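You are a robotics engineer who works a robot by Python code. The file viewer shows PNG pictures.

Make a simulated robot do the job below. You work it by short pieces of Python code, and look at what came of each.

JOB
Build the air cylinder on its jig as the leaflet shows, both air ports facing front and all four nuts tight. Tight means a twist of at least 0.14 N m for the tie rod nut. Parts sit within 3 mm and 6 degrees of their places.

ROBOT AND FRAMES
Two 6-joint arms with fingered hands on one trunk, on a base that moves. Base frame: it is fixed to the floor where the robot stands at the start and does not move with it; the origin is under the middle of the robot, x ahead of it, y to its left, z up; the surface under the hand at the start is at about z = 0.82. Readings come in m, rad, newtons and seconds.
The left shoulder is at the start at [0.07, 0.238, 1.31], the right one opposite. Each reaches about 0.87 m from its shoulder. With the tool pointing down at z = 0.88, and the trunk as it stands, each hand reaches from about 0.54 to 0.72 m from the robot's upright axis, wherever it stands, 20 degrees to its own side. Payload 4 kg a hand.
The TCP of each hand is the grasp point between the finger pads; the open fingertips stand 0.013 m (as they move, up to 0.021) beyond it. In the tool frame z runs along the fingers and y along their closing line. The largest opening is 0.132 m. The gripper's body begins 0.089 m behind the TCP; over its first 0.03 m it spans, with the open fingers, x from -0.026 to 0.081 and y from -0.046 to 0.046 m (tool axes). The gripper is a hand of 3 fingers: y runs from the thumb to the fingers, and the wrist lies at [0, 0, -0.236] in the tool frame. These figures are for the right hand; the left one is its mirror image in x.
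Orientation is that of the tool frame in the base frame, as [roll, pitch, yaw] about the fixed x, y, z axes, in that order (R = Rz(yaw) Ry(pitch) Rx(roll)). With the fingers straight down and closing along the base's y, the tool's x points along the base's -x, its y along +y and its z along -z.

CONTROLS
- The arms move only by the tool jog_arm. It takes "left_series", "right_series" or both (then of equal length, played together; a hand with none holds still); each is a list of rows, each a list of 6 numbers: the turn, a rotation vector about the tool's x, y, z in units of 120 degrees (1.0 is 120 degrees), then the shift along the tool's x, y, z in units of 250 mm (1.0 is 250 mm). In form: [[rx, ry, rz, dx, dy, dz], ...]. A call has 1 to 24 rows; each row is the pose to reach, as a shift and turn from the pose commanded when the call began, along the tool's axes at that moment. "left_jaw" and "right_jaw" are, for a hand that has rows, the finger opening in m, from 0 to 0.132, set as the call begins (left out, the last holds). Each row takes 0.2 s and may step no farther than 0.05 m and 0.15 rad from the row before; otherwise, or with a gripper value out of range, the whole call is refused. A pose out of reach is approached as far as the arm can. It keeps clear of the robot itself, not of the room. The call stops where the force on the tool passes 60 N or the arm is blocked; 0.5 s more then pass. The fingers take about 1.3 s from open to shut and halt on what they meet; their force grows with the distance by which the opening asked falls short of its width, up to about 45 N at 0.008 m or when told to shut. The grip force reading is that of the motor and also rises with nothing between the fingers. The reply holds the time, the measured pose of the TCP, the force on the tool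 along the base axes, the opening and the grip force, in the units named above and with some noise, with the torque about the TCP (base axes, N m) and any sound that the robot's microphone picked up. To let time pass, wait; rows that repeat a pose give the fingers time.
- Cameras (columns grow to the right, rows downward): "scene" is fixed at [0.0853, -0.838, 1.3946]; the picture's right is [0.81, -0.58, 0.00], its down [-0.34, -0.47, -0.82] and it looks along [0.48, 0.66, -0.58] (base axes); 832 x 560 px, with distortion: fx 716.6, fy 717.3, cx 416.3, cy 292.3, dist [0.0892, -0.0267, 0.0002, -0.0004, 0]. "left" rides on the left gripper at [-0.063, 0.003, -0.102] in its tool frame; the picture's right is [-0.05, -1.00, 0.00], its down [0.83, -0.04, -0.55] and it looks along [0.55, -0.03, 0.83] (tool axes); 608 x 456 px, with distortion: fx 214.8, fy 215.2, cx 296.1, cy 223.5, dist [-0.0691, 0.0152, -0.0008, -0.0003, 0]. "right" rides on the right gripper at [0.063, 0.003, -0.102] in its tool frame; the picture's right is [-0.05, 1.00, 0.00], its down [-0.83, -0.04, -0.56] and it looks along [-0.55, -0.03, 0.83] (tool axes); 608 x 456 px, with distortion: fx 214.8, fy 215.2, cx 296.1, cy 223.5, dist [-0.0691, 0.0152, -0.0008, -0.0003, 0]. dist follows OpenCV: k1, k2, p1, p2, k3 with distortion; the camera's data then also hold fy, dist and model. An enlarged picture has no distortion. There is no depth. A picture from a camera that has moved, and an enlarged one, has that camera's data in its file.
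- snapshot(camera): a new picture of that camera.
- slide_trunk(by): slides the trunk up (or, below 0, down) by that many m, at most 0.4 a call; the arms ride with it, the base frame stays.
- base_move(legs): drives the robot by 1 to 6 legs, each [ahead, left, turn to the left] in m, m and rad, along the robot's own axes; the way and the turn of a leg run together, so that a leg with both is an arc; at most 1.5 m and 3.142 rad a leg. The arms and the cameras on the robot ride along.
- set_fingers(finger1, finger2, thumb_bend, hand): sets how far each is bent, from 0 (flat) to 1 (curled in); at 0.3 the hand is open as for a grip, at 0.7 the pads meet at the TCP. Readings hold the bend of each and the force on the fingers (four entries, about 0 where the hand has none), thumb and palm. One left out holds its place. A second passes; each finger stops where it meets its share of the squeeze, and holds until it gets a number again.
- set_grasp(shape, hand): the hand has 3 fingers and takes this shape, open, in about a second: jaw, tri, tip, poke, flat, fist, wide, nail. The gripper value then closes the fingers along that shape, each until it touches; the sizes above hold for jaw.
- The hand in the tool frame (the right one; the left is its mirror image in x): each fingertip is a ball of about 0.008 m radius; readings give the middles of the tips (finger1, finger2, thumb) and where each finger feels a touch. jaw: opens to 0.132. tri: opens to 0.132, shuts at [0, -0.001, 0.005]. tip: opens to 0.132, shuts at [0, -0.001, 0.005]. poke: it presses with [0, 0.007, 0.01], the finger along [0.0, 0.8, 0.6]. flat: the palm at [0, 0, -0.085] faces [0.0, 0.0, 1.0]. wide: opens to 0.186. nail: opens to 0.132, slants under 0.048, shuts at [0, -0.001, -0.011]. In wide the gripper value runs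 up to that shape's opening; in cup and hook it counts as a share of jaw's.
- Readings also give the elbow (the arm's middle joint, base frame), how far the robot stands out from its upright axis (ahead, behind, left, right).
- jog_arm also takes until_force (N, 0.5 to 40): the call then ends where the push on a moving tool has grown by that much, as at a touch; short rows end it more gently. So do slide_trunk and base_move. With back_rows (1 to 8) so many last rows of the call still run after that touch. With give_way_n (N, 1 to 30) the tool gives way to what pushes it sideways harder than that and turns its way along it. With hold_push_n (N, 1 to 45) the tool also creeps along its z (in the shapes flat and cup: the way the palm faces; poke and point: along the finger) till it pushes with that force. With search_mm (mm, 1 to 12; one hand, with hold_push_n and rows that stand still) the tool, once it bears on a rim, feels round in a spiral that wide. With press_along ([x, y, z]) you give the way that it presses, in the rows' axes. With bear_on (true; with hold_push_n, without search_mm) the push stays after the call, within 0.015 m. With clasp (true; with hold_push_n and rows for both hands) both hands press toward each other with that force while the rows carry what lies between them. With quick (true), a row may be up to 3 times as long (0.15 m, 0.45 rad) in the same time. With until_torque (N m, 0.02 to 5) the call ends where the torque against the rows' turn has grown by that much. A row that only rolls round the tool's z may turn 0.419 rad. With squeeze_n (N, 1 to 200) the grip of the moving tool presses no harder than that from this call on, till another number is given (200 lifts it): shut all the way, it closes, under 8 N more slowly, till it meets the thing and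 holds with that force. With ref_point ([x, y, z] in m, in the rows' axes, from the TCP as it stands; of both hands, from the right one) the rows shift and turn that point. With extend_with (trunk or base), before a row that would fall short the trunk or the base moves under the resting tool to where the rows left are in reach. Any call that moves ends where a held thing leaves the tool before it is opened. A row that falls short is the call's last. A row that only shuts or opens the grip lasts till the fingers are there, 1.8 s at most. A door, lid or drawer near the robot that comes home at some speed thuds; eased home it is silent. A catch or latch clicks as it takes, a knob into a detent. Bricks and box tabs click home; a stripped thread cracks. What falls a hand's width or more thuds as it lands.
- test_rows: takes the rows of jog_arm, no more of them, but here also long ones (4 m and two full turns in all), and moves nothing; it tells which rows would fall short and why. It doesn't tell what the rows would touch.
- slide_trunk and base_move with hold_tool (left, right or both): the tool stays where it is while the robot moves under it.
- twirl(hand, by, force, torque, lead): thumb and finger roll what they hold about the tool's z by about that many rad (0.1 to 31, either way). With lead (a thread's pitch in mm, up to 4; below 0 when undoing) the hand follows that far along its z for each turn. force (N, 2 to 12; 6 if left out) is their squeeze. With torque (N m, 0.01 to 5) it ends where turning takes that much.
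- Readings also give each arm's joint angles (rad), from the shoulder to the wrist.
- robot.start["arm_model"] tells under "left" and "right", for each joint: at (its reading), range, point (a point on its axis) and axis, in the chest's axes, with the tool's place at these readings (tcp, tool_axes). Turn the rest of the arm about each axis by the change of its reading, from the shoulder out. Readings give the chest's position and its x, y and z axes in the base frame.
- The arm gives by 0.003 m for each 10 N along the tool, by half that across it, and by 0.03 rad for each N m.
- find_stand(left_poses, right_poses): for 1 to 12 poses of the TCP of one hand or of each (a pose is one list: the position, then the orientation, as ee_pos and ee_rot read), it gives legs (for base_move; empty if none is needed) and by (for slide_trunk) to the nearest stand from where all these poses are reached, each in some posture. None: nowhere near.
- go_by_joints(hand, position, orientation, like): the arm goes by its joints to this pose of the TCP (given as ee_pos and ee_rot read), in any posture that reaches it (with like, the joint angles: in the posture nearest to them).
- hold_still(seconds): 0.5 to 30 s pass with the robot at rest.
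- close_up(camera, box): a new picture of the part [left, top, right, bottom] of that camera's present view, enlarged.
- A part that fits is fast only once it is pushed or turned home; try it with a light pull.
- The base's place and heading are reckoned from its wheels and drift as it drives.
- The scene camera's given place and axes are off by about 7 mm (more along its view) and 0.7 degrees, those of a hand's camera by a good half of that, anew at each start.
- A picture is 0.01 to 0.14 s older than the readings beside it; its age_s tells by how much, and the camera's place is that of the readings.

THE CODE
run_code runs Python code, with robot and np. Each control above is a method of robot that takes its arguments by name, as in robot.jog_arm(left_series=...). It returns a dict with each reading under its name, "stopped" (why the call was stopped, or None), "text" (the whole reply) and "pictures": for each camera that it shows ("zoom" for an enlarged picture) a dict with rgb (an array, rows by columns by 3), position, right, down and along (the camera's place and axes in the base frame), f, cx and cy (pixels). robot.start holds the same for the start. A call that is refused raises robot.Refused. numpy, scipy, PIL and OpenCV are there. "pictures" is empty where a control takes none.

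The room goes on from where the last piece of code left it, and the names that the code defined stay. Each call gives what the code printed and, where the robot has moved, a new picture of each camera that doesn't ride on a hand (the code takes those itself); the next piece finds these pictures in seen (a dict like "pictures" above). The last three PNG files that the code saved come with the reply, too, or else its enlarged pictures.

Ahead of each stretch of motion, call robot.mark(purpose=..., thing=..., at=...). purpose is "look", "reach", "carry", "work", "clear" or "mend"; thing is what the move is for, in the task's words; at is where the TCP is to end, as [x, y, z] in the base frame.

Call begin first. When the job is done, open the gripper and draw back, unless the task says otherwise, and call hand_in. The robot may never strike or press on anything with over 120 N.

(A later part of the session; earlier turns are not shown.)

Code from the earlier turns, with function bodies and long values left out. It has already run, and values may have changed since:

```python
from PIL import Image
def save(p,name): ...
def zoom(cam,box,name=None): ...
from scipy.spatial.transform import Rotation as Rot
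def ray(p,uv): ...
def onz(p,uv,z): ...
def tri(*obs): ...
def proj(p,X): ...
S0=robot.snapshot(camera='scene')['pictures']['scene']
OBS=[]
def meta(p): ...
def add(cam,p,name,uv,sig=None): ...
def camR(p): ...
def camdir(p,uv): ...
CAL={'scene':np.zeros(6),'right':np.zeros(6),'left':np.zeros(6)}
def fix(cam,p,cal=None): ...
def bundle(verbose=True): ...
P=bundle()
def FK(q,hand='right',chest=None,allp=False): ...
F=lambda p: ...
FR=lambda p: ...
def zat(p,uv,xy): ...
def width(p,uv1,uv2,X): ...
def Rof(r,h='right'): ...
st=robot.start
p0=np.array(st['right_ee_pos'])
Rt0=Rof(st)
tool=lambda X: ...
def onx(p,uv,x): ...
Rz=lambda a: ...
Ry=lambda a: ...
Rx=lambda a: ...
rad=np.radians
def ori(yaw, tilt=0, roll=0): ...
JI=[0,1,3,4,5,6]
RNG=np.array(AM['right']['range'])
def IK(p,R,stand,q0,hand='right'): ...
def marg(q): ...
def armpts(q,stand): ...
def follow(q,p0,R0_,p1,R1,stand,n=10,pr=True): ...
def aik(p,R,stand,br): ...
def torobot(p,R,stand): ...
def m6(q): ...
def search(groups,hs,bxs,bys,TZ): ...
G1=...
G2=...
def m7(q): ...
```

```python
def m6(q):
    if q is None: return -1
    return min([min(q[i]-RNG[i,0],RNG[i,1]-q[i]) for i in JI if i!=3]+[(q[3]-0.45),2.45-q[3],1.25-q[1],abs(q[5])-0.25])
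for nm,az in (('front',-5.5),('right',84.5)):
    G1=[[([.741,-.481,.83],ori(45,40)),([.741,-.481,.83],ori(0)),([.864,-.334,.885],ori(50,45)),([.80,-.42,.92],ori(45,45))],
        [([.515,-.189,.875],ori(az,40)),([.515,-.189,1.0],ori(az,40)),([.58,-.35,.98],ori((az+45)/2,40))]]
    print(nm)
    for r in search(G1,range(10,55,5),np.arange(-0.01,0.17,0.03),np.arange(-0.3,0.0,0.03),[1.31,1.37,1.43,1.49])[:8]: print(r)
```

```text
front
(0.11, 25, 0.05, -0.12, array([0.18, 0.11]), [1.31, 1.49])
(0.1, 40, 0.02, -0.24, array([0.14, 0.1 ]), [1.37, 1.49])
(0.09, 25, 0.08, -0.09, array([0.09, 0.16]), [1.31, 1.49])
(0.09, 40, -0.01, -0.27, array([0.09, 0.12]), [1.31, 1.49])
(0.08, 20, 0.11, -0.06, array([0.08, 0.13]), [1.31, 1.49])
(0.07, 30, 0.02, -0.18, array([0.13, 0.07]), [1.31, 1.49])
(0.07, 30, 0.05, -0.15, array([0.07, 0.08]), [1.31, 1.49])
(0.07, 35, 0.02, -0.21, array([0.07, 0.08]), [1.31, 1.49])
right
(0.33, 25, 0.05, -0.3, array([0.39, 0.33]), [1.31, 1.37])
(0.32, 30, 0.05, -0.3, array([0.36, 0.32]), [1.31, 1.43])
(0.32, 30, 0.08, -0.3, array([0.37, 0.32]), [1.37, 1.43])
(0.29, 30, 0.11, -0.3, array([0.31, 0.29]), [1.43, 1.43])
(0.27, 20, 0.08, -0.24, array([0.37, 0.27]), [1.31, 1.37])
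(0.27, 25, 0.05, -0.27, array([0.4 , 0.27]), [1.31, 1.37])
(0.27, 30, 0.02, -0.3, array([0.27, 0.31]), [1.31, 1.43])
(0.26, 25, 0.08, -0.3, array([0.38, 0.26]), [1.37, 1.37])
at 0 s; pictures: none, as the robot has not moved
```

```python
def segd(a,b,c,d):
    s=np.linspace(0,1,25)[:,None]; A=a+(b-a)*s; u=d-c; t=np.clip((A-c)@u/(u@u),0,1)[:,None]; return np.linalg.norm(A-c-t*u,axis=1).min()
def occl(q,stand,X):
    ps=armpts(q,stand); c=np.array(S0['position']); X=np.array(X,float)
    return round(min(segd(ps[1],ps[3],c,X)-0.06,segd(ps[3],ps[5],c,X)-0.045),3)
G1=[[([.741,-.481,.83],ori(45,40)),([.741,-.481,.83],ori(0)),([.864,-.334,.885],ori(50,45)),([.80,-.42,.92],ori(45,45))],
        [([.515,-.189,.875],ori(84.5,40)),([.515,-.189,1.0],ori(84.5,40)),([.58,-.35,.98],ori(65,40))]]
rs=search(G1,range(5,40,5),np.arange(0.02,0.17,0.03),np.arange(-0.3,-0.05,0.03),[1.31,1.37,1.43,1.49])
for r in rs[:40]:
    o=[]
    for tz in (1.37,1.43,1.49):
        s=(r[2],r[3],rad(r[1]),tz); q=aik([.515,-.189,.885],ori(84.5,40),s,-1)
        o.append((tz,round(float(m6(q)),2),float(occl(q,s,[.515,-.189,.87]))) if q is not None else None)
    print(r,o)
```

```text
(0.33, 25, 0.05, -0.3, array([0.39, 0.33]), [1.31, 1.37]) [(1.37, 0.37, -0.032), (1.43, 0.26, -0.013), (1.49, 0.13, 0.013)]
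(0.32, 30, 0.05, -0.3, array([0.36, 0.32]), [1.31, 1.43]) [(1.37, 0.47, -0.041), (1.43, 0.34, -0.024), (1.49, 0.19, 0.006)]
(0.32, 30, 0.08, -0.3, array([0.37, 0.32]), [1.37, 1.43]) [(1.37, 0.44, -0.041), (1.43, 0.34, -0.024), (1.49, 0.2, 0.004)]
(0.29, 30, 0.11, -0.3, array([0.31, 0.29]), [1.43, 1.43]) [(1.37, 0.37, -0.04), (1.43, 0.32, -0.022), (1.49, 0.2, 0.005)]
(0.27, 20, 0.08, -0.24, array([0.37, 0.27]), [1.31, 1.37]) [(1.37, 0.3, -0.022), (1.43, 0.19, -0.003), (1.49, 0.05, 0.021)]
(0.27, 25, 0.05, -0.27, array([0.4 , 0.27]), [1.31, 1.37]) [(1.37, 0.39, -0.034), (1.43, 0.26, -0.013), (1.49, 0.12, 0.015)]
(0.27, 30, 0.02, -0.3, array([0.27, 0.31]), [1.31, 1.43]) [(1.37, 0.47, -0.041), (1.43, 0.33, -0.022), (1.49, 0.18, 0.009)]
(0.26, 25, 0.08, -0.3, array([0.38, 0.26]), [1.37, 1.37]) [(1.37, 0.31, -0.029), (1.43, 0.25, -0.013), (1.49, 0.13, 0.012)]
(0.26, 30, 0.02, -0.27, array([0.26, 0.3 ]), [1.31, 1.43]) [(1.37, 0.48, -0.042), (1.43, 0.33, -0.021), (1.49, 0.16, 0.012)]
(0.26, 30, 0.05, -0.27, array([0.29, 0.26]), [1.31, 1.43]) [(1.37, 0.49, -0.041), (1.43, 0.34, -0.024), (1.49, 0.18, 0.008)]
(0.25, 20, 0.08, -0.27, array([0.35, 0.25]), [1.31, 1.37]) [(1.37, 0.28, -0.02), (1.43, 0.18, -0.003), (1.49, 0.06, 0.02)]
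(0.24, 20, 0.05, -0.27, array([0.24, 0.27]), [1.31, 1.37]) [(1.37, 0.29, -0.022), (1.43, 0.18, -0.003), (1.49, 0.06, 0.021)]
(0.24, 20, 0.05, -0.24, array([0.24, 0.29]), [1.31, 1.37]) [(1.37, 0.31, -0.023), (1.43, 0.19, -0.003), (1.49, 0.05, 0.022)]
(0.24, 25, 0.05, -0.24, array([0.4 , 0.24]), [1.31, 1.43]) [(1.37, 0.41, -0.036), (1.43, 0.26, -0.012), (1.49, 0.11, 0.017)]
(0.24, 25, 0.08, -0.27, array([0.39, 0.24]), [1.37, 1.43]) [(1.37, 0.38, -0.033), (1.43, 0.26, -0.013), (1.49, 0.13, 0.014)]
(0.24, 25, 0.08, -0.24, array([0.37, 0.24]), [1.37, 1.43]) [(1.37, 0.4, -0.036), (1.43, 0.27, -0.012), (1.49, 0.12, 0.016)]
(0.24, 35, 0.08, -0.3, array([0.26, 0.24]), [1.43, 1.49]) [(1.37, 0.46, -0.027), (1.43, 0.43, -0.038), (1.49, 0.27, -0.013)]
(0.23, 15, 0.08, -0.18, array([0.32, 0.23]), [1.31, 1.37]) [(1.37, 0.25, -0.015), (1.43, 0.12, 0.006), (1.49, -0.03, 0.029)]
(0.23, 25, 0.11, -0.27, array([0.42, 0.23]), [1.37, 1.43]) [(1.37, 0.35, -0.029), (1.43, 0.24, -0.011), (1.49, 0.12, 0.014)]
(0.23, 25, 0.11, -0.24, array([0.4 , 0.23]), [1.37, 1.43]) [(1.37, 0.39, -0.034), (1.43, 0.26, -0.011), (1.49, 0.12, 0.016)]
(0.23, 35, 0.05, -0.3, array([0.3 , 0.23]), [1.37, 1.49]) [(1.37, 0.54, -0.027), (1.43, 0.43, -0.037), (1.49, 0.26, -0.009)]
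(0.22, 30, 0.14, -0.3, array([0.26, 0.22]), [1.43, 1.43]) [(1.37, 0.29, -0.034), (1.43, 0.29, -0.017), (1.49, 0.18, 0.008)]
(0.21, 15, 0.08, -0.21, array([0.35, 0.21]), [1.31, 1.37]) [(1.37, 0.23, -0.013), (1.43, 0.11, 0.006), (1.49, -0.02, 0.028)]
(0.21, 20, 0.05, -0.21, array([0.21, 0.21]), [1.31, 1.37]) [(1.37, 0.33, -0.024), (1.43, 0.19, -0.002), (1.49, 0.03, 0.024)]
(0.21, 25, 0.11, -0.3, array([0.45, 0.21]), [1.37, 1.43]) [(1.37, 0.25, -0.025), (1.43, 0.23, -0.01), (1.49, 0.12, 0.013)]
(0.21, 35, 0.02, -0.3, array([0.26, 0.21]), [1.31, 1.49]) [(1.37, 0.57, -0.029), (1.43, 0.41, -0.035), (1.49, 0.24, -0.002)]
(0.21, 35, 0.05, -0.27, array([0.29, 0.21]), [1.37, 1.49]) [(1.37, 0.51, -0.024), (1.43, 0.43, -0.036), (1.49, 0.25, -0.005)]
(0.2, 15, 0.11, -0.21, array([0.34, 0.2 ]), [1.31, 1.37]) [(1.37, 0.22, -0.011), (1.43, 0.11, 0.007), (1.49, -0.02, 0.028)]
(0.2, 25, 0.05, -0.21, array([0.35, 0.2 ]), [1.31, 1.43]) [(1.37, 0.42, -0.035), (1.43, 0.26, -0.01), (1.49, 0.09, 0.02)]
(0.2, 25, 0.14, -0.27, array([0.35, 0.2 ]), [1.37, 1.43]) [(1.37, 0.3, -0.024), (1.43, 0.22, -0.007), (1.49, 0.11, 0.017)]
(0.2, 30, 0.08, -0.27, array([0.35, 0.2 ]), [1.37, 1.43]) [(1.37, 0.48, -0.041), (1.43, 0.34, -0.024), (1.49, 0.19, 0.007)]
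(0.2, 35, 0.08, -0.27, array([0.25, 0.2 ]), [1.43, 1.49]) [(1.37, 0.43, -0.031), (1.43, 0.43, -0.038), (1.49, 0.26, -0.009)]
(0.2, 35, 0.11, -0.3, array([0.2 , 0.24]), [1.43, 1.49]) [(1.37, 0.4, -0.03), (1.43, 0.41, -0.037), (1.49, 0.27, -0.014)]
(0.19, 15, 0.08, -0.24, array([0.36, 0.19]), [1.31, 1.37]) [(1.37, 0.21, -0.011), (1.43, 0.11, 0.006), (1.49, -0.01, 0.027)]
(0.19, 20, 0.05, -0.3, array([0.23, 0.19]), [1.31, 1.37]) [(1.37, 0.25, -0.02), (1.43, 0.18, -0.004), (1.49, 0.07, 0.02)]
(0.19, 20, 0.11, -0.24, array([0.43, 0.19]), [1.37, 1.37]) [(1.37, 0.28, -0.02), (1.43, 0.17, -0.001), (1.49, 0.05, 0.022)]
(0.19, 35, 0.02, -0.27, array([0.2 , 0.19]), [1.31, 1.49]) [(1.37, 0.58, -0.027), (1.43, 0.41, -0.033), (1.49, 0.22, 0.002)]
(0.17, 20, 0.08, -0.21, array([0.39, 0.17]), [1.31, 1.43]) [(1.37, 0.33, -0.025), (1.43, 0.19, -0.003), (1.49, 0.04, 0.023)]
(0.17, 20, 0.08, -0.18, array([0.39, 0.17]), [1.31, 1.43]) [(1.37, 0.35, -0.026), (1.43, 0.19, -0.001), (1.49, 0.03, 0.026)]
(0.17, 25, 0.14, -0.24, array([0.33, 0.17]), [1.43, 1.43]) [(1.37, 0.36, -0.03), (1.43, 0.24, -0.008), (1.49, 0.1, 0.018)]
at 0 s; pictures: none, as the robot has not moved
```

```python
ST1=(0.07,-0.25,rad(25),1.309)
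def toworld(p,stand): return Rz(stand[2])@np.array(p)+[stand[0],stand[1],0]
for pw,R in (([0.68,-0.54,0.98],ori(45,40)),([0.70,-0.50,1.05],ori(30,40)),([0.74,-0.53,1.15],ori(20,60))):
    qg=aik(pw,R,ST1,-1); pr,Rr=torobot(pw,R,ST1); print('goal',qg,pr,m6(qg))
    if qg is None: continue
    qs=np.array(st['right_joint angles'])
    for s in np.linspace(0,1,9):
        a,b=FK(qs*(1-s)+qg*s); d=pr-p0; t=np.clip((a-p0)@d/(d@d),0,1); print(toworld(a,ST1),Rz(ST1[2])@b[:,2],round(np.linalg.norm(a-p0-t*d),3))
```

```text
goal None [ 0.4303 -0.5206  0.98  ] -1
goal None [ 0.4653 -0.4928  1.05  ] -1
goal None [ 0.4889 -0.5369  1.15  ] -1
at 0 s; pictures: none, as the robot has not moved
```

```python
W=[([.73,-.49,.93],45),([.741,-.481,.83],45),([.70,-.47,.88],45),([.60,-.41,.93],55),([.535,-.28,1.0],72),([.515,-.189,1.005],84.5),([.515,-.189,.875],84.5),
   ([.56,-.35,.96],65),([.66,-.45,.94],45),([.80,-.42,.92],45),([.864,-.334,.885],50)]
G1=[[(p,ori(a,40)) for p,a in W]]
rs=search(G1,range(0,40,5),np.arange(0.0,0.17,0.025),np.arange(-0.325,-0.1,0.025),[1.34,1.37,1.40,1.43,1.46])
for r in rs[:20]: print(r)
```

```text
(0.22, 30, 0.1, -0.33, array([0.22]), [1.43])
(0.21, 30, 0.08, -0.33, array([0.21]), [1.4])
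(0.21, 30, 0.12, -0.33, array([0.21]), [1.46])
(0.2, 20, 0.1, -0.25, array([0.2]), [1.4])
(0.2, 20, 0.1, -0.22, array([0.2]), [1.4])
(0.2, 25, 0.05, -0.33, array([0.2]), [1.34])
(0.19, 25, 0.1, -0.27, array([0.19]), [1.43])
(0.19, 25, 0.1, -0.25, array([0.19]), [1.43])
(0.19, 30, 0.1, -0.3, array([0.19]), [1.43])
(0.18, 15, 0.1, -0.22, array([0.18]), [1.37])
(0.18, 15, 0.1, -0.2, array([0.18]), [1.37])
(0.18, 20, 0.1, -0.27, array([0.18]), [1.4])
(0.18, 25, 0.05, -0.3, array([0.18]), [1.34])
(0.18, 25, 0.12, -0.27, array([0.18]), [1.43])
(0.18, 30, 0.12, -0.3, array([0.18]), [1.46])
(0.17, 25, 0.08, -0.3, array([0.17]), [1.37])
(0.17, 25, 0.1, -0.3, array([0.17]), [1.4])
(0.16, 15, 0.12, -0.17, array([0.16]), [1.4])
(0.16, 20, 0.12, -0.2, array([0.16]), [1.43])
(0.16, 25, 0.08, -0.33, array([0.16]), [1.37])
at 0 s; pictures: none, as the robot has not moved
```

```python
ST1=(0.10,-0.25,rad(20),1.40)
for pw,R in (([0.75,-0.52,1.0],ori(45,40)),([0.76,-0.54,1.08],ori(35,40)),([0.78,-0.56,1.15],ori(20,50))):
    qg=aik(pw,R,ST1,-1); pr,Rr=torobot(pw,R,ST1); print('goal',qg,pr,m6(qg))
    if qg is None: continue
    qs=np.array(st['right_joint angles']); pa=p0+[0,0,0.09]
    for s in np.linspace(0,1,9):
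        a,b=FK(qs*(1-s)+qg*s,'right',[0.001,0,1.40]); d=pr-pa; t=np.clip((a-pa)@d/(d@d),0,1); print(toworld(a,ST1),Rz(ST1[2])@b[:,2],round(np.linalg.norm(a-pa-t*d),3))
```

```text
goal [-0.1731  1.0808  0.      1.591   1.4544 -0.7894 -2.1707] [ 0.5185 -0.476   1.    ] 0.16917791525375492
[ 0.5729 -0.5253  1.3071] [ 0.0044 -0.0012 -1.    ] 0.007
[ 0.5615 -0.4164  1.3111] [-0.1613  0.5003 -0.8507] 0.111
[ 0.5726 -0.3401  1.3697] [-0.2167  0.8674 -0.448 ] 0.197
[ 0.6324 -0.3205  1.4393] [-0.0464  0.9987  0.0217] 0.252
[ 0.7319 -0.3575  1.4635] [0.316  0.8943 0.3168] 0.278
[ 0.8303 -0.4274  1.407 ] [0.7001 0.6548 0.2848] 0.287
[ 0.8782 -0.4944  1.2777] [ 0.9009  0.4317 -0.0452] 0.249
[ 0.8482 -0.5283  1.1227] [ 0.8047  0.3519 -0.4781] 0.146
[ 0.7506 -0.5198  1.0021] [ 0.4567  0.4544 -0.7648] 0.002
goal None [ 0.521  -0.4982  1.08  ] -1
goal None [ 0.533  -0.5239  1.15  ] -1
at 0 s; pictures: none, as the robot has not moved
```

```python
def m6(q):
    if q is None: return -1
    return min([min(q[i]-RNG[i,0],RNG[i,1]-q[i]) for i in JI if i!=3]+[(q[3]-0.4),2.45-q[3],1.3-q[1],abs(q[5])-0.25,-q[4]])
def search(groups,hs,bxs,bys,TZ,br=1,cut=0.0):
    res=[]
    for h in hs:
        for bx in bxs:
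            for by in bys:
                ms=[];ts=[]
                for g in groups:
                    v=[]
                    for tz in TZ:
                        mm=9
                        for p,R in g:
                            mm=min(mm,m6(aik(p,R,(bx,by,rad(h),tz),br)))
                            if mm<cut: break
                        v.append(mm)
                    ms.append(max(v)); ts.append(TZ[int(np.argmax(v))])
                    if ms[-1]<cut: break
                if len(ms)==len(groups): res.append((round(float(min(ms)),2),h,round(float(bx),3),round(float(by),3),np.round(ms,2),ts))
    res.sort(key=lambda a:-a[0]); return res
rs=search(G1,range(0,40,5),np.arange(0.0,0.17,0.025),np.arange(-0.325,-0.1,0.025),[1.34,1.37,1.40,1.43,1.46])
for r in rs[:8]: print(r)
O=ori(20)
G2=[[([.515,-.189,1.10],O),([.515,-.189,.98],O),([.434,-.36,.932],O),([.48,-.31,1.01],O),([.53,-.26,1.10],O)],
    [([.397,-.511,.86],O),([.45,-.43,.93],O),([.51,-.28,1.04],O)],
    [([.515,-.189,1.05],ori(84.5,40)),([.515,-.189,.93],ori(84.5,40))]]
print('far')
for r in search(G2,range(20,75,5),np.arange(-0.2,0.04,0.025),np.arange(-0.45,0.0,0.025),[1.43,1.49])[:10]: print(r)
G3=[[([.515,-.189,1.03],O),([.515,-.189,.96],O),([.53,-.17,1.0],O),([.49,-.21,1.0],O)],[([.62,-.482,.835],O),([.58,-.42,.92],O)],[([.68,-.407,.83],O)],[([.408,-.083,.83],O),([.565,-.033,.83],O),([.44,-.12,.95],O),([.417,-.238,.84],O),([.407,-.429,.84],O)]]
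print('near')
for r in search(G3,range(20,85,5),np.arange(-0.15,0.1,0.025),np.arange(-0.5,0.0,0.025),[1.31,1.37,1.43,1.49])[:10]: print(r)
```

```text
(0.24, 20, 0.15, -0.225, array([0.24]), [1.46])
(0.24, 25, 0.1, -0.275, array([0.24]), [1.43])
(0.23, 25, 0.125, -0.275, array([0.23]), [1.46])
(0.21, 15, 0.15, -0.15, array([0.21]), [1.43])
(0.21, 20, 0.125, -0.25, array([0.21]), [1.43])
(0.21, 20, 0.125, -0.225, array([0.21]), [1.43])
(0.21, 20, 0.125, -0.2, array([0.21]), [1.43])
(0.21, 25, 0.1, -0.25, array([0.21]), [1.43])
far
(0.21, 40, -0.175, -0.1, array([0.21, 0.22, 0.26]), [1.49, 1.49, 1.49])
(0.21, 45, -0.2, -0.15, array([0.22, 0.21, 0.26]), [1.49, 1.49, 1.49])
(0.2, 35, -0.15, -0.05, array([0.2 , 0.24, 0.27]), [1.49, 1.49, 1.49])
(0.2, 60, -0.2, -0.375, array([0.2 , 0.22, 0.32]), [1.49, 1.49, 1.49])
(0.19, 45, -0.2, -0.175, array([0.19, 0.24, 0.31]), [1.49, 1.49, 1.49])
(0.19, 55, -0.2, -0.3, array([0.2 , 0.19, 0.28]), [1.49, 1.49, 1.49])
(0.19, 65, -0.2, -0.425, array([0.21, 0.19, 0.29]), [1.49, 1.49, 1.49])
(0.18, 35, -0.2, -0.075, array([0.18, 0.19, 0.32]), [1.49, 1.43, 1.43])
(0.18, 40, -0.2, -0.125, array([0.18, 0.31, 0.22]), [1.49, 1.49, 1.43])
(0.18, 45, -0.175, -0.175, array([0.19, 0.18, 0.25]), [1.49, 1.49, 1.49])
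near
(-0.0, 60, -0.075, -0.3, array([ 0.4 ,  0.09,  0.26, -0.  ]), [1.49, 1.49, 1.37, 1.31])
(-0.0, 70, -0.1, -0.45, array([ 0.31,  0.05,  0.3 , -0.  ]), [1.49, 1.49, 1.37, 1.31])
(-0.0, 75, -0.1, -0.475, array([ 0.4 ,  0.07,  0.26, -0.  ]), [1.49, 1.49, 1.37, 1.43])
(-0.0, 75, -0.075, -0.5, array([ 0.32,  0.18,  0.25, -0.  ]), [1.49, 1.49, 1.37, 1.31])
(-0.01, 55, -0.05, -0.225, array([ 0.3 ,  0.06,  0.21, -0.01]), [1.49, 1.49, 1.37, 1.31])
(-0.01, 75, -0.1, -0.5, array([ 0.33,  0.06,  0.26, -0.01]), [1.49, 1.49, 1.37, 1.37])
(-0.02, 60, -0.05, -0.275, array([ 0.31,  0.01,  0.33, -0.02]), [1.49, 1.49, 1.43, 1.31])
(-0.02, 65, -0.075, -0.325, array([ 0.3 ,  0.04,  0.18, -0.02]), [1.49, 1.49, 1.37, 1.43])
(-0.02, 70, -0.125, -0.475, array([ 0.24,  0.05,  0.26, -0.02]), [1.49, 1.43, 1.31, 1.31])
(-0.02, 70, -0.1, -0.425, array([ 0.38,  0.03,  0.28, -0.02]), [1.49, 1.49, 1.37, 1.31])
at 0 s; pictures: none, as the robot has not moved
```

```python
from scipy.interpolate import CubicSpline, PchipInterpolator
from scipy.spatial.transform import RotationSpline
LAST=robot.start
def upd(r):
    global LAST
    LAST=r; return r
def cur(): return np.array(LAST['right_ee_pos'],float),Rof(LAST)
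def stand_now():
    x,y,h=LAST['robot x, y, heading']; return (x,y,h,LAST['chest position'][2])
def show(r=None):
    r=r or LAST
    print('stopped:',r.get('stopped'),'| t',r.get('clock'),'pos',r['right_ee_pos'],'rot',np.round(np.degrees(r['right_ee_rot']),1),'F',r['right_force'],'T',r['right_ft_torque'],'open',r['right_opening'],'grip',r['right_grasp_force'])
    print('  tips',r['right_fingertips'],'bend',r['right_bend'],'ff',r['right_finger forces'],'q',r['right_joint angles'],'chest z',r['chest position'][2])
def path(wps,step=0.04,rstep=0.13,start=None,nmin=3,ease=True):
    p,R=start or cur(); Ps=np.array([p]+[w[0] for w in wps],float); Rs=Rot.from_matrix([R]+[w[1] for w in wps])
    seg=np.maximum(np.linalg.norm(np.diff(Ps,axis=0),axis=1)/step,(Rs[:-1].inv()*Rs[1:]).magnitude()/rstep)+1e-6
    u=np.r_[0,np.cumsum(seg)]; sp=PchipInterpolator(u,Ps)
    rel=[np.zeros(3)]
    from scipy.spatial.transform import Slerp
    sr=Slerp(u,Rs)
    n=max(nmin,int(np.ceil(u[-1]))+(2 if ease else 0))
    while True:
        w=np.ones(n)
        if ease and n>=4: w[0]=0.5; w[-1]=0.3; w[-2]=0.7
        elif ease and n>=2: w[-1]=0.5
        s=np.minimum(np.cumsum(w)/w.sum()*u[-1],u[-1]); PP=np.vstack([p,sp(s)]); RR=Rot.concatenate([Rs[0],sr(s)])
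        if np.linalg.norm(np.diff(PP,axis=0),axis=1).max()<=min(0.049,step*1.25) and (RR[:-1].inv()*RR[1:]).magnitude().max()<=min(0.147,rstep*1.25): break
        n+=1
    return [(a,b) for a,b in zip(PP[1:],RR[1:].as_matrix())]
def rows_of(ps,start=None):
    p,R=start or cur()
    return [list(map(float,np.r_[Rot.from_matrix(R.T@b).as_rotvec()/rad(120),R.T@(a-p)/0.25])) for a,b in ps]
def check(ps,stand=None,pr=False):
    stand=stand or stand_now(); out=[]
    for a,b in ps:
        q=aik(a,b,stand,1); out.append(round(float(m7(q) if q is None else min(m7(q),3.0-abs(q[6]))),2))
        if pr: print(a,q)
    return out
def run(ps,jaw=None,**kw):
    start=cur(); i=0
    while i<len(ps):
        n=len(ps)-i; k=n if n<=24 else int(np.ceil(n/np.ceil(n/24)))
        a=dict(right_series=rows_of(ps[i:i+k],start),**kw)
        if jaw is not None and i==0: a['right_jaw']=float(jaw)
        r=upd(robot.jog_arm(**a)); start=ps[i+k-1]; i+=k
        if r['stopped']: break
    return r
def leg_to(x,y,h):
    bx,by,bh=LAST['robot x, y, heading']; d=(Rz(bh).T@[x-bx,y-by,0])[:2]; th=h-bh
    V=np.eye(2) if abs(th)<1e-4 else np.array([[np.sin(th),-(1-np.cos(th))],[1-np.cos(th),np.sin(th)]])/th
    a,l=np.linalg.solve(V,d); return [float(a),float(l),float(th)]
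ST1=(0.10,-0.26,rad(25),1.43)
pa=toworld(p0+[-0.003,0.0017,0.12],ST1); Ra=Rz(ST1[2])@Rt0
ps=path([([.68,-.50,1.13],ori(35,25)),([.72,-.50,.95],ori(45,40))],start=(pa,Ra)); print(pa,len(ps),check(ps,ST1,True))
print(leg_to(*ST1[:3]))
```

```text
[ 0.6061 -0.4934  1.3176] None
[ 0.6213 -0.4952  1.2856] None
[ 0.6357 -0.4968  1.2534] None
[ 0.6491 -0.4982  1.2208] None
[ 0.6614 -0.4992  1.188 ] None
[ 0.6725 -0.4998  1.1549] None
[ 0.6824 -0.5     1.1216] None
[ 0.6915 -0.5     1.0879] None
[ 0.7    -0.5     1.0539] None
[ 0.7076 -0.5     1.0196] None
[ 0.7143 -0.5     0.9849] [-0.5199  1.2416  0.      1.7248 -1.7677  0.473   1.2637]
[ 0.7184 -0.5     0.9605] [-0.4271  1.0785  0.      1.6308 -1.7338  0.5367  1.0447]
[ 0.72 -0.5   0.95] [-0.3959  1.0241  0.      1.5874 -1.71    0.5517  0.9537]
[ 0.5981 -0.4925  1.3334] 13 [-1.0, -1.0, -1.0, -1.0, -1.0, -1.0, -1.0, -1.0, -1.0, -1.0, 0.63, 0.72, 0.76]
[0.03902238587809846, -0.27541374747778696, 0.4343323129985824]
at 0 s; pictures: none, as the robot has not moved
```

```python
def jpath(q0,q1,stand,n=8,pr=True):
    out=[]
    for s in np.linspace(0,1,n+1):
        q=np.array(q0)*(1-s)+np.array(q1)*s; a,b,ps=FK(q,'right',[0.001,0,stand[3]],True); out.append((toworld(a,stand),Rz(stand[2])@b))
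        if pr: print(out[-1][0],out[-1][1][:,2],'elbow',toworld(ps[3],stand))
    return out
pg=np.array([.70,-.52,.93]); qg=aik(pg,ori(45,40),ST1,1); print(qg)
pg=np.array([.72,-.50,.95]); qg=aik(pg,ori(45,40),ST1,1); print(qg)
_=jpath(st['right_joint angles'],qg,ST1)
```

```text
[-0.4782  1.0361  0.      1.5597 -1.5836  0.4758  0.8224]
[-0.3959  1.0241  0.      1.5874 -1.71    0.5517  0.9537]
[ 0.5951 -0.4931  1.3371] [ 0.0045 -0.0008 -1.    ] elbow [ 0.4216 -0.7245  1.4428]
[ 0.6268 -0.4615  1.2989] [ 0.0044  0.1564 -0.9877] elbow [ 0.4292 -0.72    1.4195]
[ 0.6567 -0.4368  1.2586] [ 0.0218  0.2936 -0.9557] elbow [ 0.4318 -0.7162  1.3949]
[ 0.6841 -0.4209  1.2151] [ 0.0602  0.4041 -0.9127] elbow [ 0.4293 -0.7133  1.3696]
[ 0.7077 -0.415   1.1679] [ 0.1193  0.4831 -0.8674] elbow [ 0.4216 -0.7111  1.3448]
[ 0.7254 -0.42    1.1168] [ 0.1952  0.5275 -0.8268] elbow [ 0.4089 -0.7098  1.3211]
[ 0.7349 -0.4362  1.0625] [ 0.2817  0.5364 -0.7956] elbow [ 0.3915 -0.7091  1.2995]
[ 0.734  -0.4632  1.0069] [ 0.3713  0.511  -0.7753] elbow [ 0.3697 -0.709   1.2808]
[ 0.7209 -0.4997  0.9522] [ 0.4567  0.4548 -0.7646] elbow [ 0.344  -0.7093  1.2657]
at 0 s; pictures: none, as the robot has not moved
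```

```python
pg=np.array([.715,-.555,1.0]); Rg=ori(25,15); qg=aik(pg,Rg,ST1,1); print(qg)
_=jpath(st['right_joint angles'],qg,ST1)
robot.mark(purpose="reach",thing="orange bumper",at=[0.741,-0.481,0.83])
r=upd(robot.slide_trunk(by=0.12)); show()
r=upd(robot.base_move(legs=[leg_to(*ST1[:3])])); print(r['text'])
```

```text
[-0.2727  1.2011  0.      1.6929 -2.0035  1.0841  1.6997]
[ 0.5951 -0.4931  1.3371] [ 0.0045 -0.0008 -1.    ] elbow [ 0.4216 -0.7245  1.4428]
[ 0.6248 -0.4817  1.305 ] [ 0.0209  0.066  -0.9976] elbow [ 0.4272 -0.7214  1.4267]
[ 0.6525 -0.4753  1.2694] [ 0.0441  0.1181 -0.992 ] elbow [ 0.4299 -0.719   1.4096]
[ 0.677  -0.4745  1.2303] [ 0.0731  0.1544 -0.9853] elbow [ 0.4298 -0.7171  1.3921]
[ 0.6972 -0.4795  1.188 ] [ 0.1061  0.1744 -0.9789] elbow [ 0.4266 -0.716   1.3744]
[ 0.7121 -0.4903  1.1431] [ 0.1411  0.1784 -0.9738] elbow [ 0.4206 -0.7155  1.3572]
[ 0.7207 -0.5068  1.0964] [ 0.1758  0.1676 -0.97  ] elbow [ 0.4116 -0.7156  1.3406]
[ 0.722  -0.5285  1.049 ] [ 0.2084  0.1439 -0.9674] elbow [ 0.3999 -0.7163  1.3253]
[ 0.7156 -0.5549  1.002 ] [ 0.2373  0.1097 -0.9652] elbow [ 0.3856 -0.7175  1.3115]
stopped: None | t 1.9 pos [0.3564, -0.422, 1.3319] rot [ 179.9   -0.2 -179.9] F [0.0, -0.4, -1.0] T [-0.02, -0.03, 0.01] open 0.1321 grip 0.0
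  tips [[0.012, 0.0736, 0.006], [-0.0131, 0.0739, 0.005], [-0.0008, -0.0746, 0.0043]] bend [0.3, 0.3, 0.3] ff [0.1, 0.0, 0.0, 0.1, 0.1, 0.0] q [0.469, 1.562, 0.0, 2.11, -1.323, 1.974, 2.162] chest z 1.4293
clock: 4.4
left_ee_pos: [0.5924, 0.2305, 1.058]
left_ee_rot: [3.141, -0.001, -2.706]
left_force: [-0.5, 0.0, -0.4]
left_ft_torque: [-0.03, -0.02, 0.03]
left_opening: 0.1319
left_grasp_force: 0.1
left_shape: jaw
left_bend: [0.3, 0.3, 0.3]
left_finger forces: [0.0, 0.1, 0.0, 0.0, 0.0, 0.0]
left_fingertips: [[-0.0124, 0.0735, 0.0052], [0.0119, 0.0737, 0.0053], [0.0, -0.0748, 0.0039]]
left_joint angles: [0.899, 0.0, 0.0, 0.899, 0.0, -1.798, 1.573]
left_elbow: [0.3055, 0.1011, 1.2497]
right_ee_pos: [0.5982, -0.4928, 1.3334]
right_ee_rot: [3.138, -0.004, -2.706]
right_force: [0.3, -0.5, 0.8]
right_ft_torque: [0.06, 0.05, 0.01]
right_opening: 0.1321
right_grasp_force: 0.0
right_shape: jaw
right_bend: [0.3, 0.3, 0.3]
right_finger forces: [0.1, 0.0, 0.0, 0.0, 0.0, 0.0]
right_fingertips: [[0.012, 0.0736, 0.006], [-0.0131, 0.0739, 0.005], [-0.0008, -0.0746, 0.0043]]
right_joint angles: [0.469, 1.562, 0.0, 2.112, -1.321, 1.974, 2.164]
right_elbow: [0.4211, -0.7263, 1.44]
trunk travel left (down, up): [-0.875, 0.065]
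robot x, y, heading: [0.0955, -0.2556, 0.44]
stands out: [0.744, 0.238, 0.319, 0.627]
chest position: [0.1013, -0.2591, 1.4291]
chest axes: [[0.9068, 0.4216, -0.0029], [-0.4215, 0.9068, 0.0021], [0.0035, -0.0007, 1.0]]
at 4 s; pictures: scene
```

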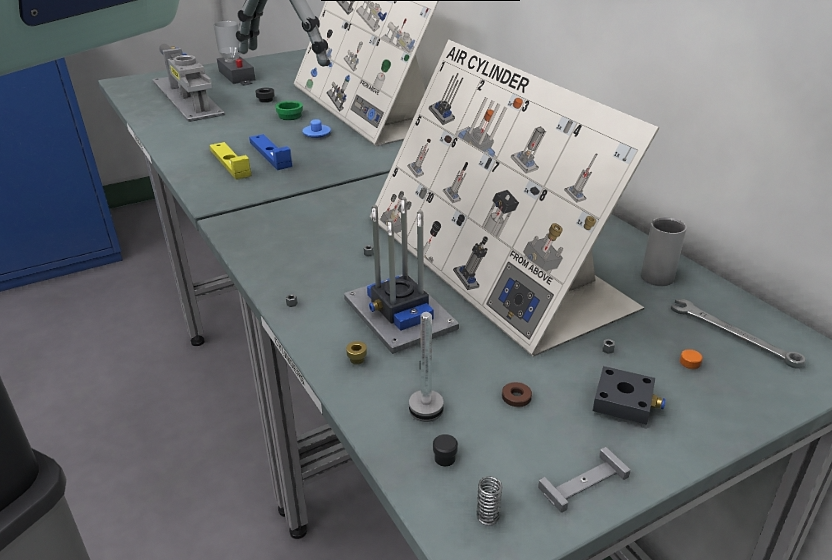

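```python
def stand_now():
    c=LAST['chest position']; ax=LAST['chest axes'][0]; h=np.arctan2(ax[1],ax[0]); return (c[0]-0.003*np.cos(h),c[1]-0.003*np.sin(h),h,c[2])
z=zoom('scene',[405,55,545,185],'a.png')
R1=robot.snapshot(camera='right')['pictures']['right']; save(R1,'b.png'); print(meta(R1))
z=zoom('scene',[365,165,465,245],'c.png')
```

```text
{'position': array([ 0.5414, -0.5177,  1.4339]), 'right': array([-0.3719,  0.9283,  0.0021]), 'down': array([0.7734, 0.3086, 0.5538]), 'along': array([ 0.5134,  0.2076, -0.8326]), 'f': 214.8, 'cx': 296.1, 'cy': 223.5, 'fy': 215.2, 'dist': array([-0.0691,  0.0152, -0.0008, -0.0003,  0.    ]), 'model': 'radial', 'age_s': 0.026}
at 4 s; pictures: a.png, b.png, c.png
```

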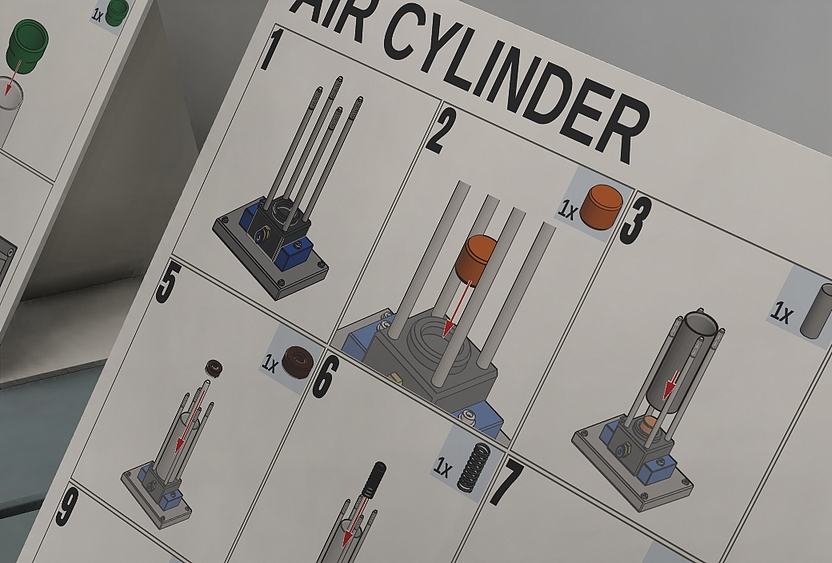

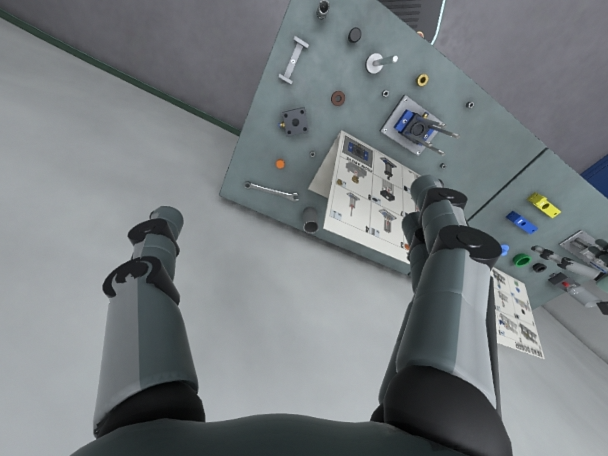

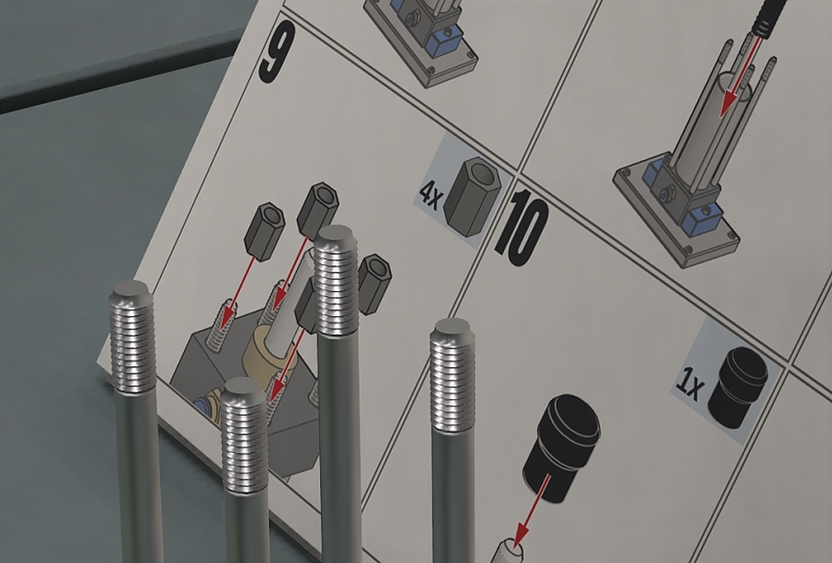

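```python
from scipy.ndimage import gaussian_filter, map_coordinates
from PIL import ImageDraw
STAND=1; TS={0:np.zeros(3),1:np.zeros(3)}; PIV=np.array([0.55,-0.3,0])
def r2w(X,k=None):
    t=TS[STAND if k is None else k]; return (np.array(X,float)-PIV)@Rz(t[2]).T+PIV+[t[0],t[1],0]
def w2r(X,k=None):
    t=TS[STAND if k is None else k]; return (np.array(X,float)-PIV-[t[0],t[1],0])@Rz(t[2])+PIV
for o in OBS: o[1].setdefault('stand',0)
def fix(cam,p,cal=None):
    c=CAL[cam]; R=camR(p); q=dict(p); R2=R@Rot.from_rotvec(c[:3]).as_matrix(); pos=np.array(p['position'])+R@c[3:]
    if cam!='scene':
        k=p.get('stand',0); pos=r2w(pos,k); R2=Rz(TS[k][2])@R2
    q['position']=pos; q['right'],q['down'],q['along']=R2.T
    return q
def snap(cam='right'):
    p=robot.snapshot(camera=cam)['pictures'][cam]; p['stand']=STAND; p['cam']=cam; return p
def zoom(cam,box,name=None):
    z=robot.close_up(camera=cam,box=[int(round(b)) for b in box])['pictures']['zoom']; z['stand']=STAND; z['cam']=cam
    if name: save(z,name)
    return z
def W_(p): return fix(p['cam'],p)
def zoomat(p,X,w=None,name=None):
    H,Wd=p['rgb'].shape[:2]; w=w or Wd/6; h=w*H/Wd; u,v=proj(W_(p),X)[0]
    if not(0<u<Wd and 0<v<H): return None
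    l=np.clip(u-w/2,0,Wd-w); t=np.clip(v-h/2,0,H-h); return zoom(p['cam'],[l,t,l+w,t+h],name)
def circ(c,r,n=72,R=np.eye(3)):
    a=np.linspace(0,2*np.pi,n,endpoint=False); return np.array(c)+r*np.stack([np.cos(a),np.sin(a),0*a],1)@R.T
def grads(p,s=1.0):
    if 'g' not in p:
        im=np.sqrt(p['rgb'].astype(float)+8); p['g']=[(gaussian_filter(im[...,k],s,order=(0,1)),gaussian_filter(im[...,k],s,order=(1,0))) for k in range(3)]
    return p['g']
def meta(p): return {k:v for k,v in p.items() if k not in('rgb','g')}
def escore(p,uv,nr,offs):
    G=grads(p); U=uv[None]+offs[:,None]; tot=0
    for gx,gy in G:
        co=[U[...,1],U[...,0]]; tot=tot+(map_coordinates(gx,co,order=1)*nr[:,0]+map_coordinates(gy,co,order=1)*nr[:,1])**2
    return np.sqrt(np.sqrt(tot)).mean(1)
def outline(pw,c,rs,R=np.eye(3)):
    UV=[];NR=[]
    for r in rs:
        dz=0
        if isinstance(r,tuple): r,dz=r
        uv=proj(pw,circ(np.array(c)+dz*R[:,2],r,72,R)); t=np.roll(uv,-1,0)-np.roll(uv,1,0); t/=np.linalg.norm(t,axis=1,keepdims=True); UV.append(uv); NR.append(np.stack([t[:,1],-t[:,0]],1))
    return np.vstack(UV),np.vstack(NR)
def fitc(p,c,rs,rng=0.005):
    pw=W_(p); uv,nr=outline(pw,c,rs); dist=np.dot(np.array(c)-pw['position'],pw['along']); m=rng*p['f']/dist
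    g=np.arange(-m,m+.1,1.0); offs=np.stack(np.meshgrid(g,g),-1).reshape(-1,2); o=offs[np.argmax(escore(p,uv,nr,offs))]
    g=np.arange(-1,1.1,0.2); offs=o+np.stack(np.meshgrid(g,g),-1).reshape(-1,2); s=escore(p,uv,nr,offs); o=offs[np.argmax(s)]
    return proj(pw,c)[0]+o,uv+o,o*dist/p['f']
def tile(items,name='m.png',T=270,cols=4):
    rows=(len(items)+cols-1)//cols; M=Image.new('RGB',(cols*T,rows*T))
    for i,(p,cuv,uv,label) in enumerate(items):
        h=max(20,np.abs(uv-cuv).max()*1.6); s=T/(2*h)
        im=Image.fromarray(p['rgb']).transform((T,T),Image.AFFINE,(1/s,0,cuv[0]+.5-h,0,1/s,cuv[1]+.5-h),Image.BICUBIC); im=im.point(lambda v:int(255*(v/255)**0.7)); d=ImageDraw.Draw(im)
        for a in (uv[::3]-cuv+h)*s: d.ellipse([a[0]-1,a[1]-1,a[0]+1,a[1]+1],fill=(255,0,0))
        d.text((3,3),label,fill=(255,255,0)); M.paste(im,((i%cols)*T,(i//cols)*T))
    M.save(name)
LM={'bumper':[0.011],'ring':[0.00725,0.0165],'bush':[0.0066,0.012],'head':[0.0092],'knob':[0.0115],'nutA':[0.004],'nutB':[0.004],'nutC':[0.004],'nutD':[0.004],
    'spig':[0.013,0.019],'screw_fr':[0.002,0.0042],'screw_br':[0.002,0.0042],'screw_fl':[0.002,0.0042],'screw_blue':[0.002,0.0045],'cradle':[0.002,0.0042],'barrel':[0.020,0.0225],'spring':[0.0087,0.011]}
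P['spig']=np.array([.5148,-.1889,.865]); P['nutD']=np.array([.4759,-.3011,.8335]); P['barrel']=np.array([.8635,-.3342,.904])
PEND={}
def survey(cam,names,name='m.png',rng=0.005):
    p=snap(cam); items=[]; PEND.clear()
    for n in names:
        pw=W_(p); ext=np.ptp(outline(pw,P[n],LM[n])[0],axis=0).max(); z=zoomat(p,P[n],max(p['rgb'].shape[1]/6,ext*2.2))
        if z is None: continue
        c,uv,o=fitc(z,P[n],LM[n],rng); PEND[n]=(cam,z,c); items.append((z,c,uv,'%s %.1f %.1f'%(n,o[0]*1e3,o[1]*1e3)))
    tile(items,name); return p
def accept(skip=(),only=None):
    for n,(cam,z,c) in PEND.items():
        if n not in skip and (only is None or n in only): add(cam,z,n,c)
    PEND.clear()
survey('scene',[n for n in LM if n!='nutD'],'a.png',0.002); PS=dict(PEND)
survey('right',list(LM),'b.png',0.007)
```

```text
at 4 s; pictures: a.png, b.png
```

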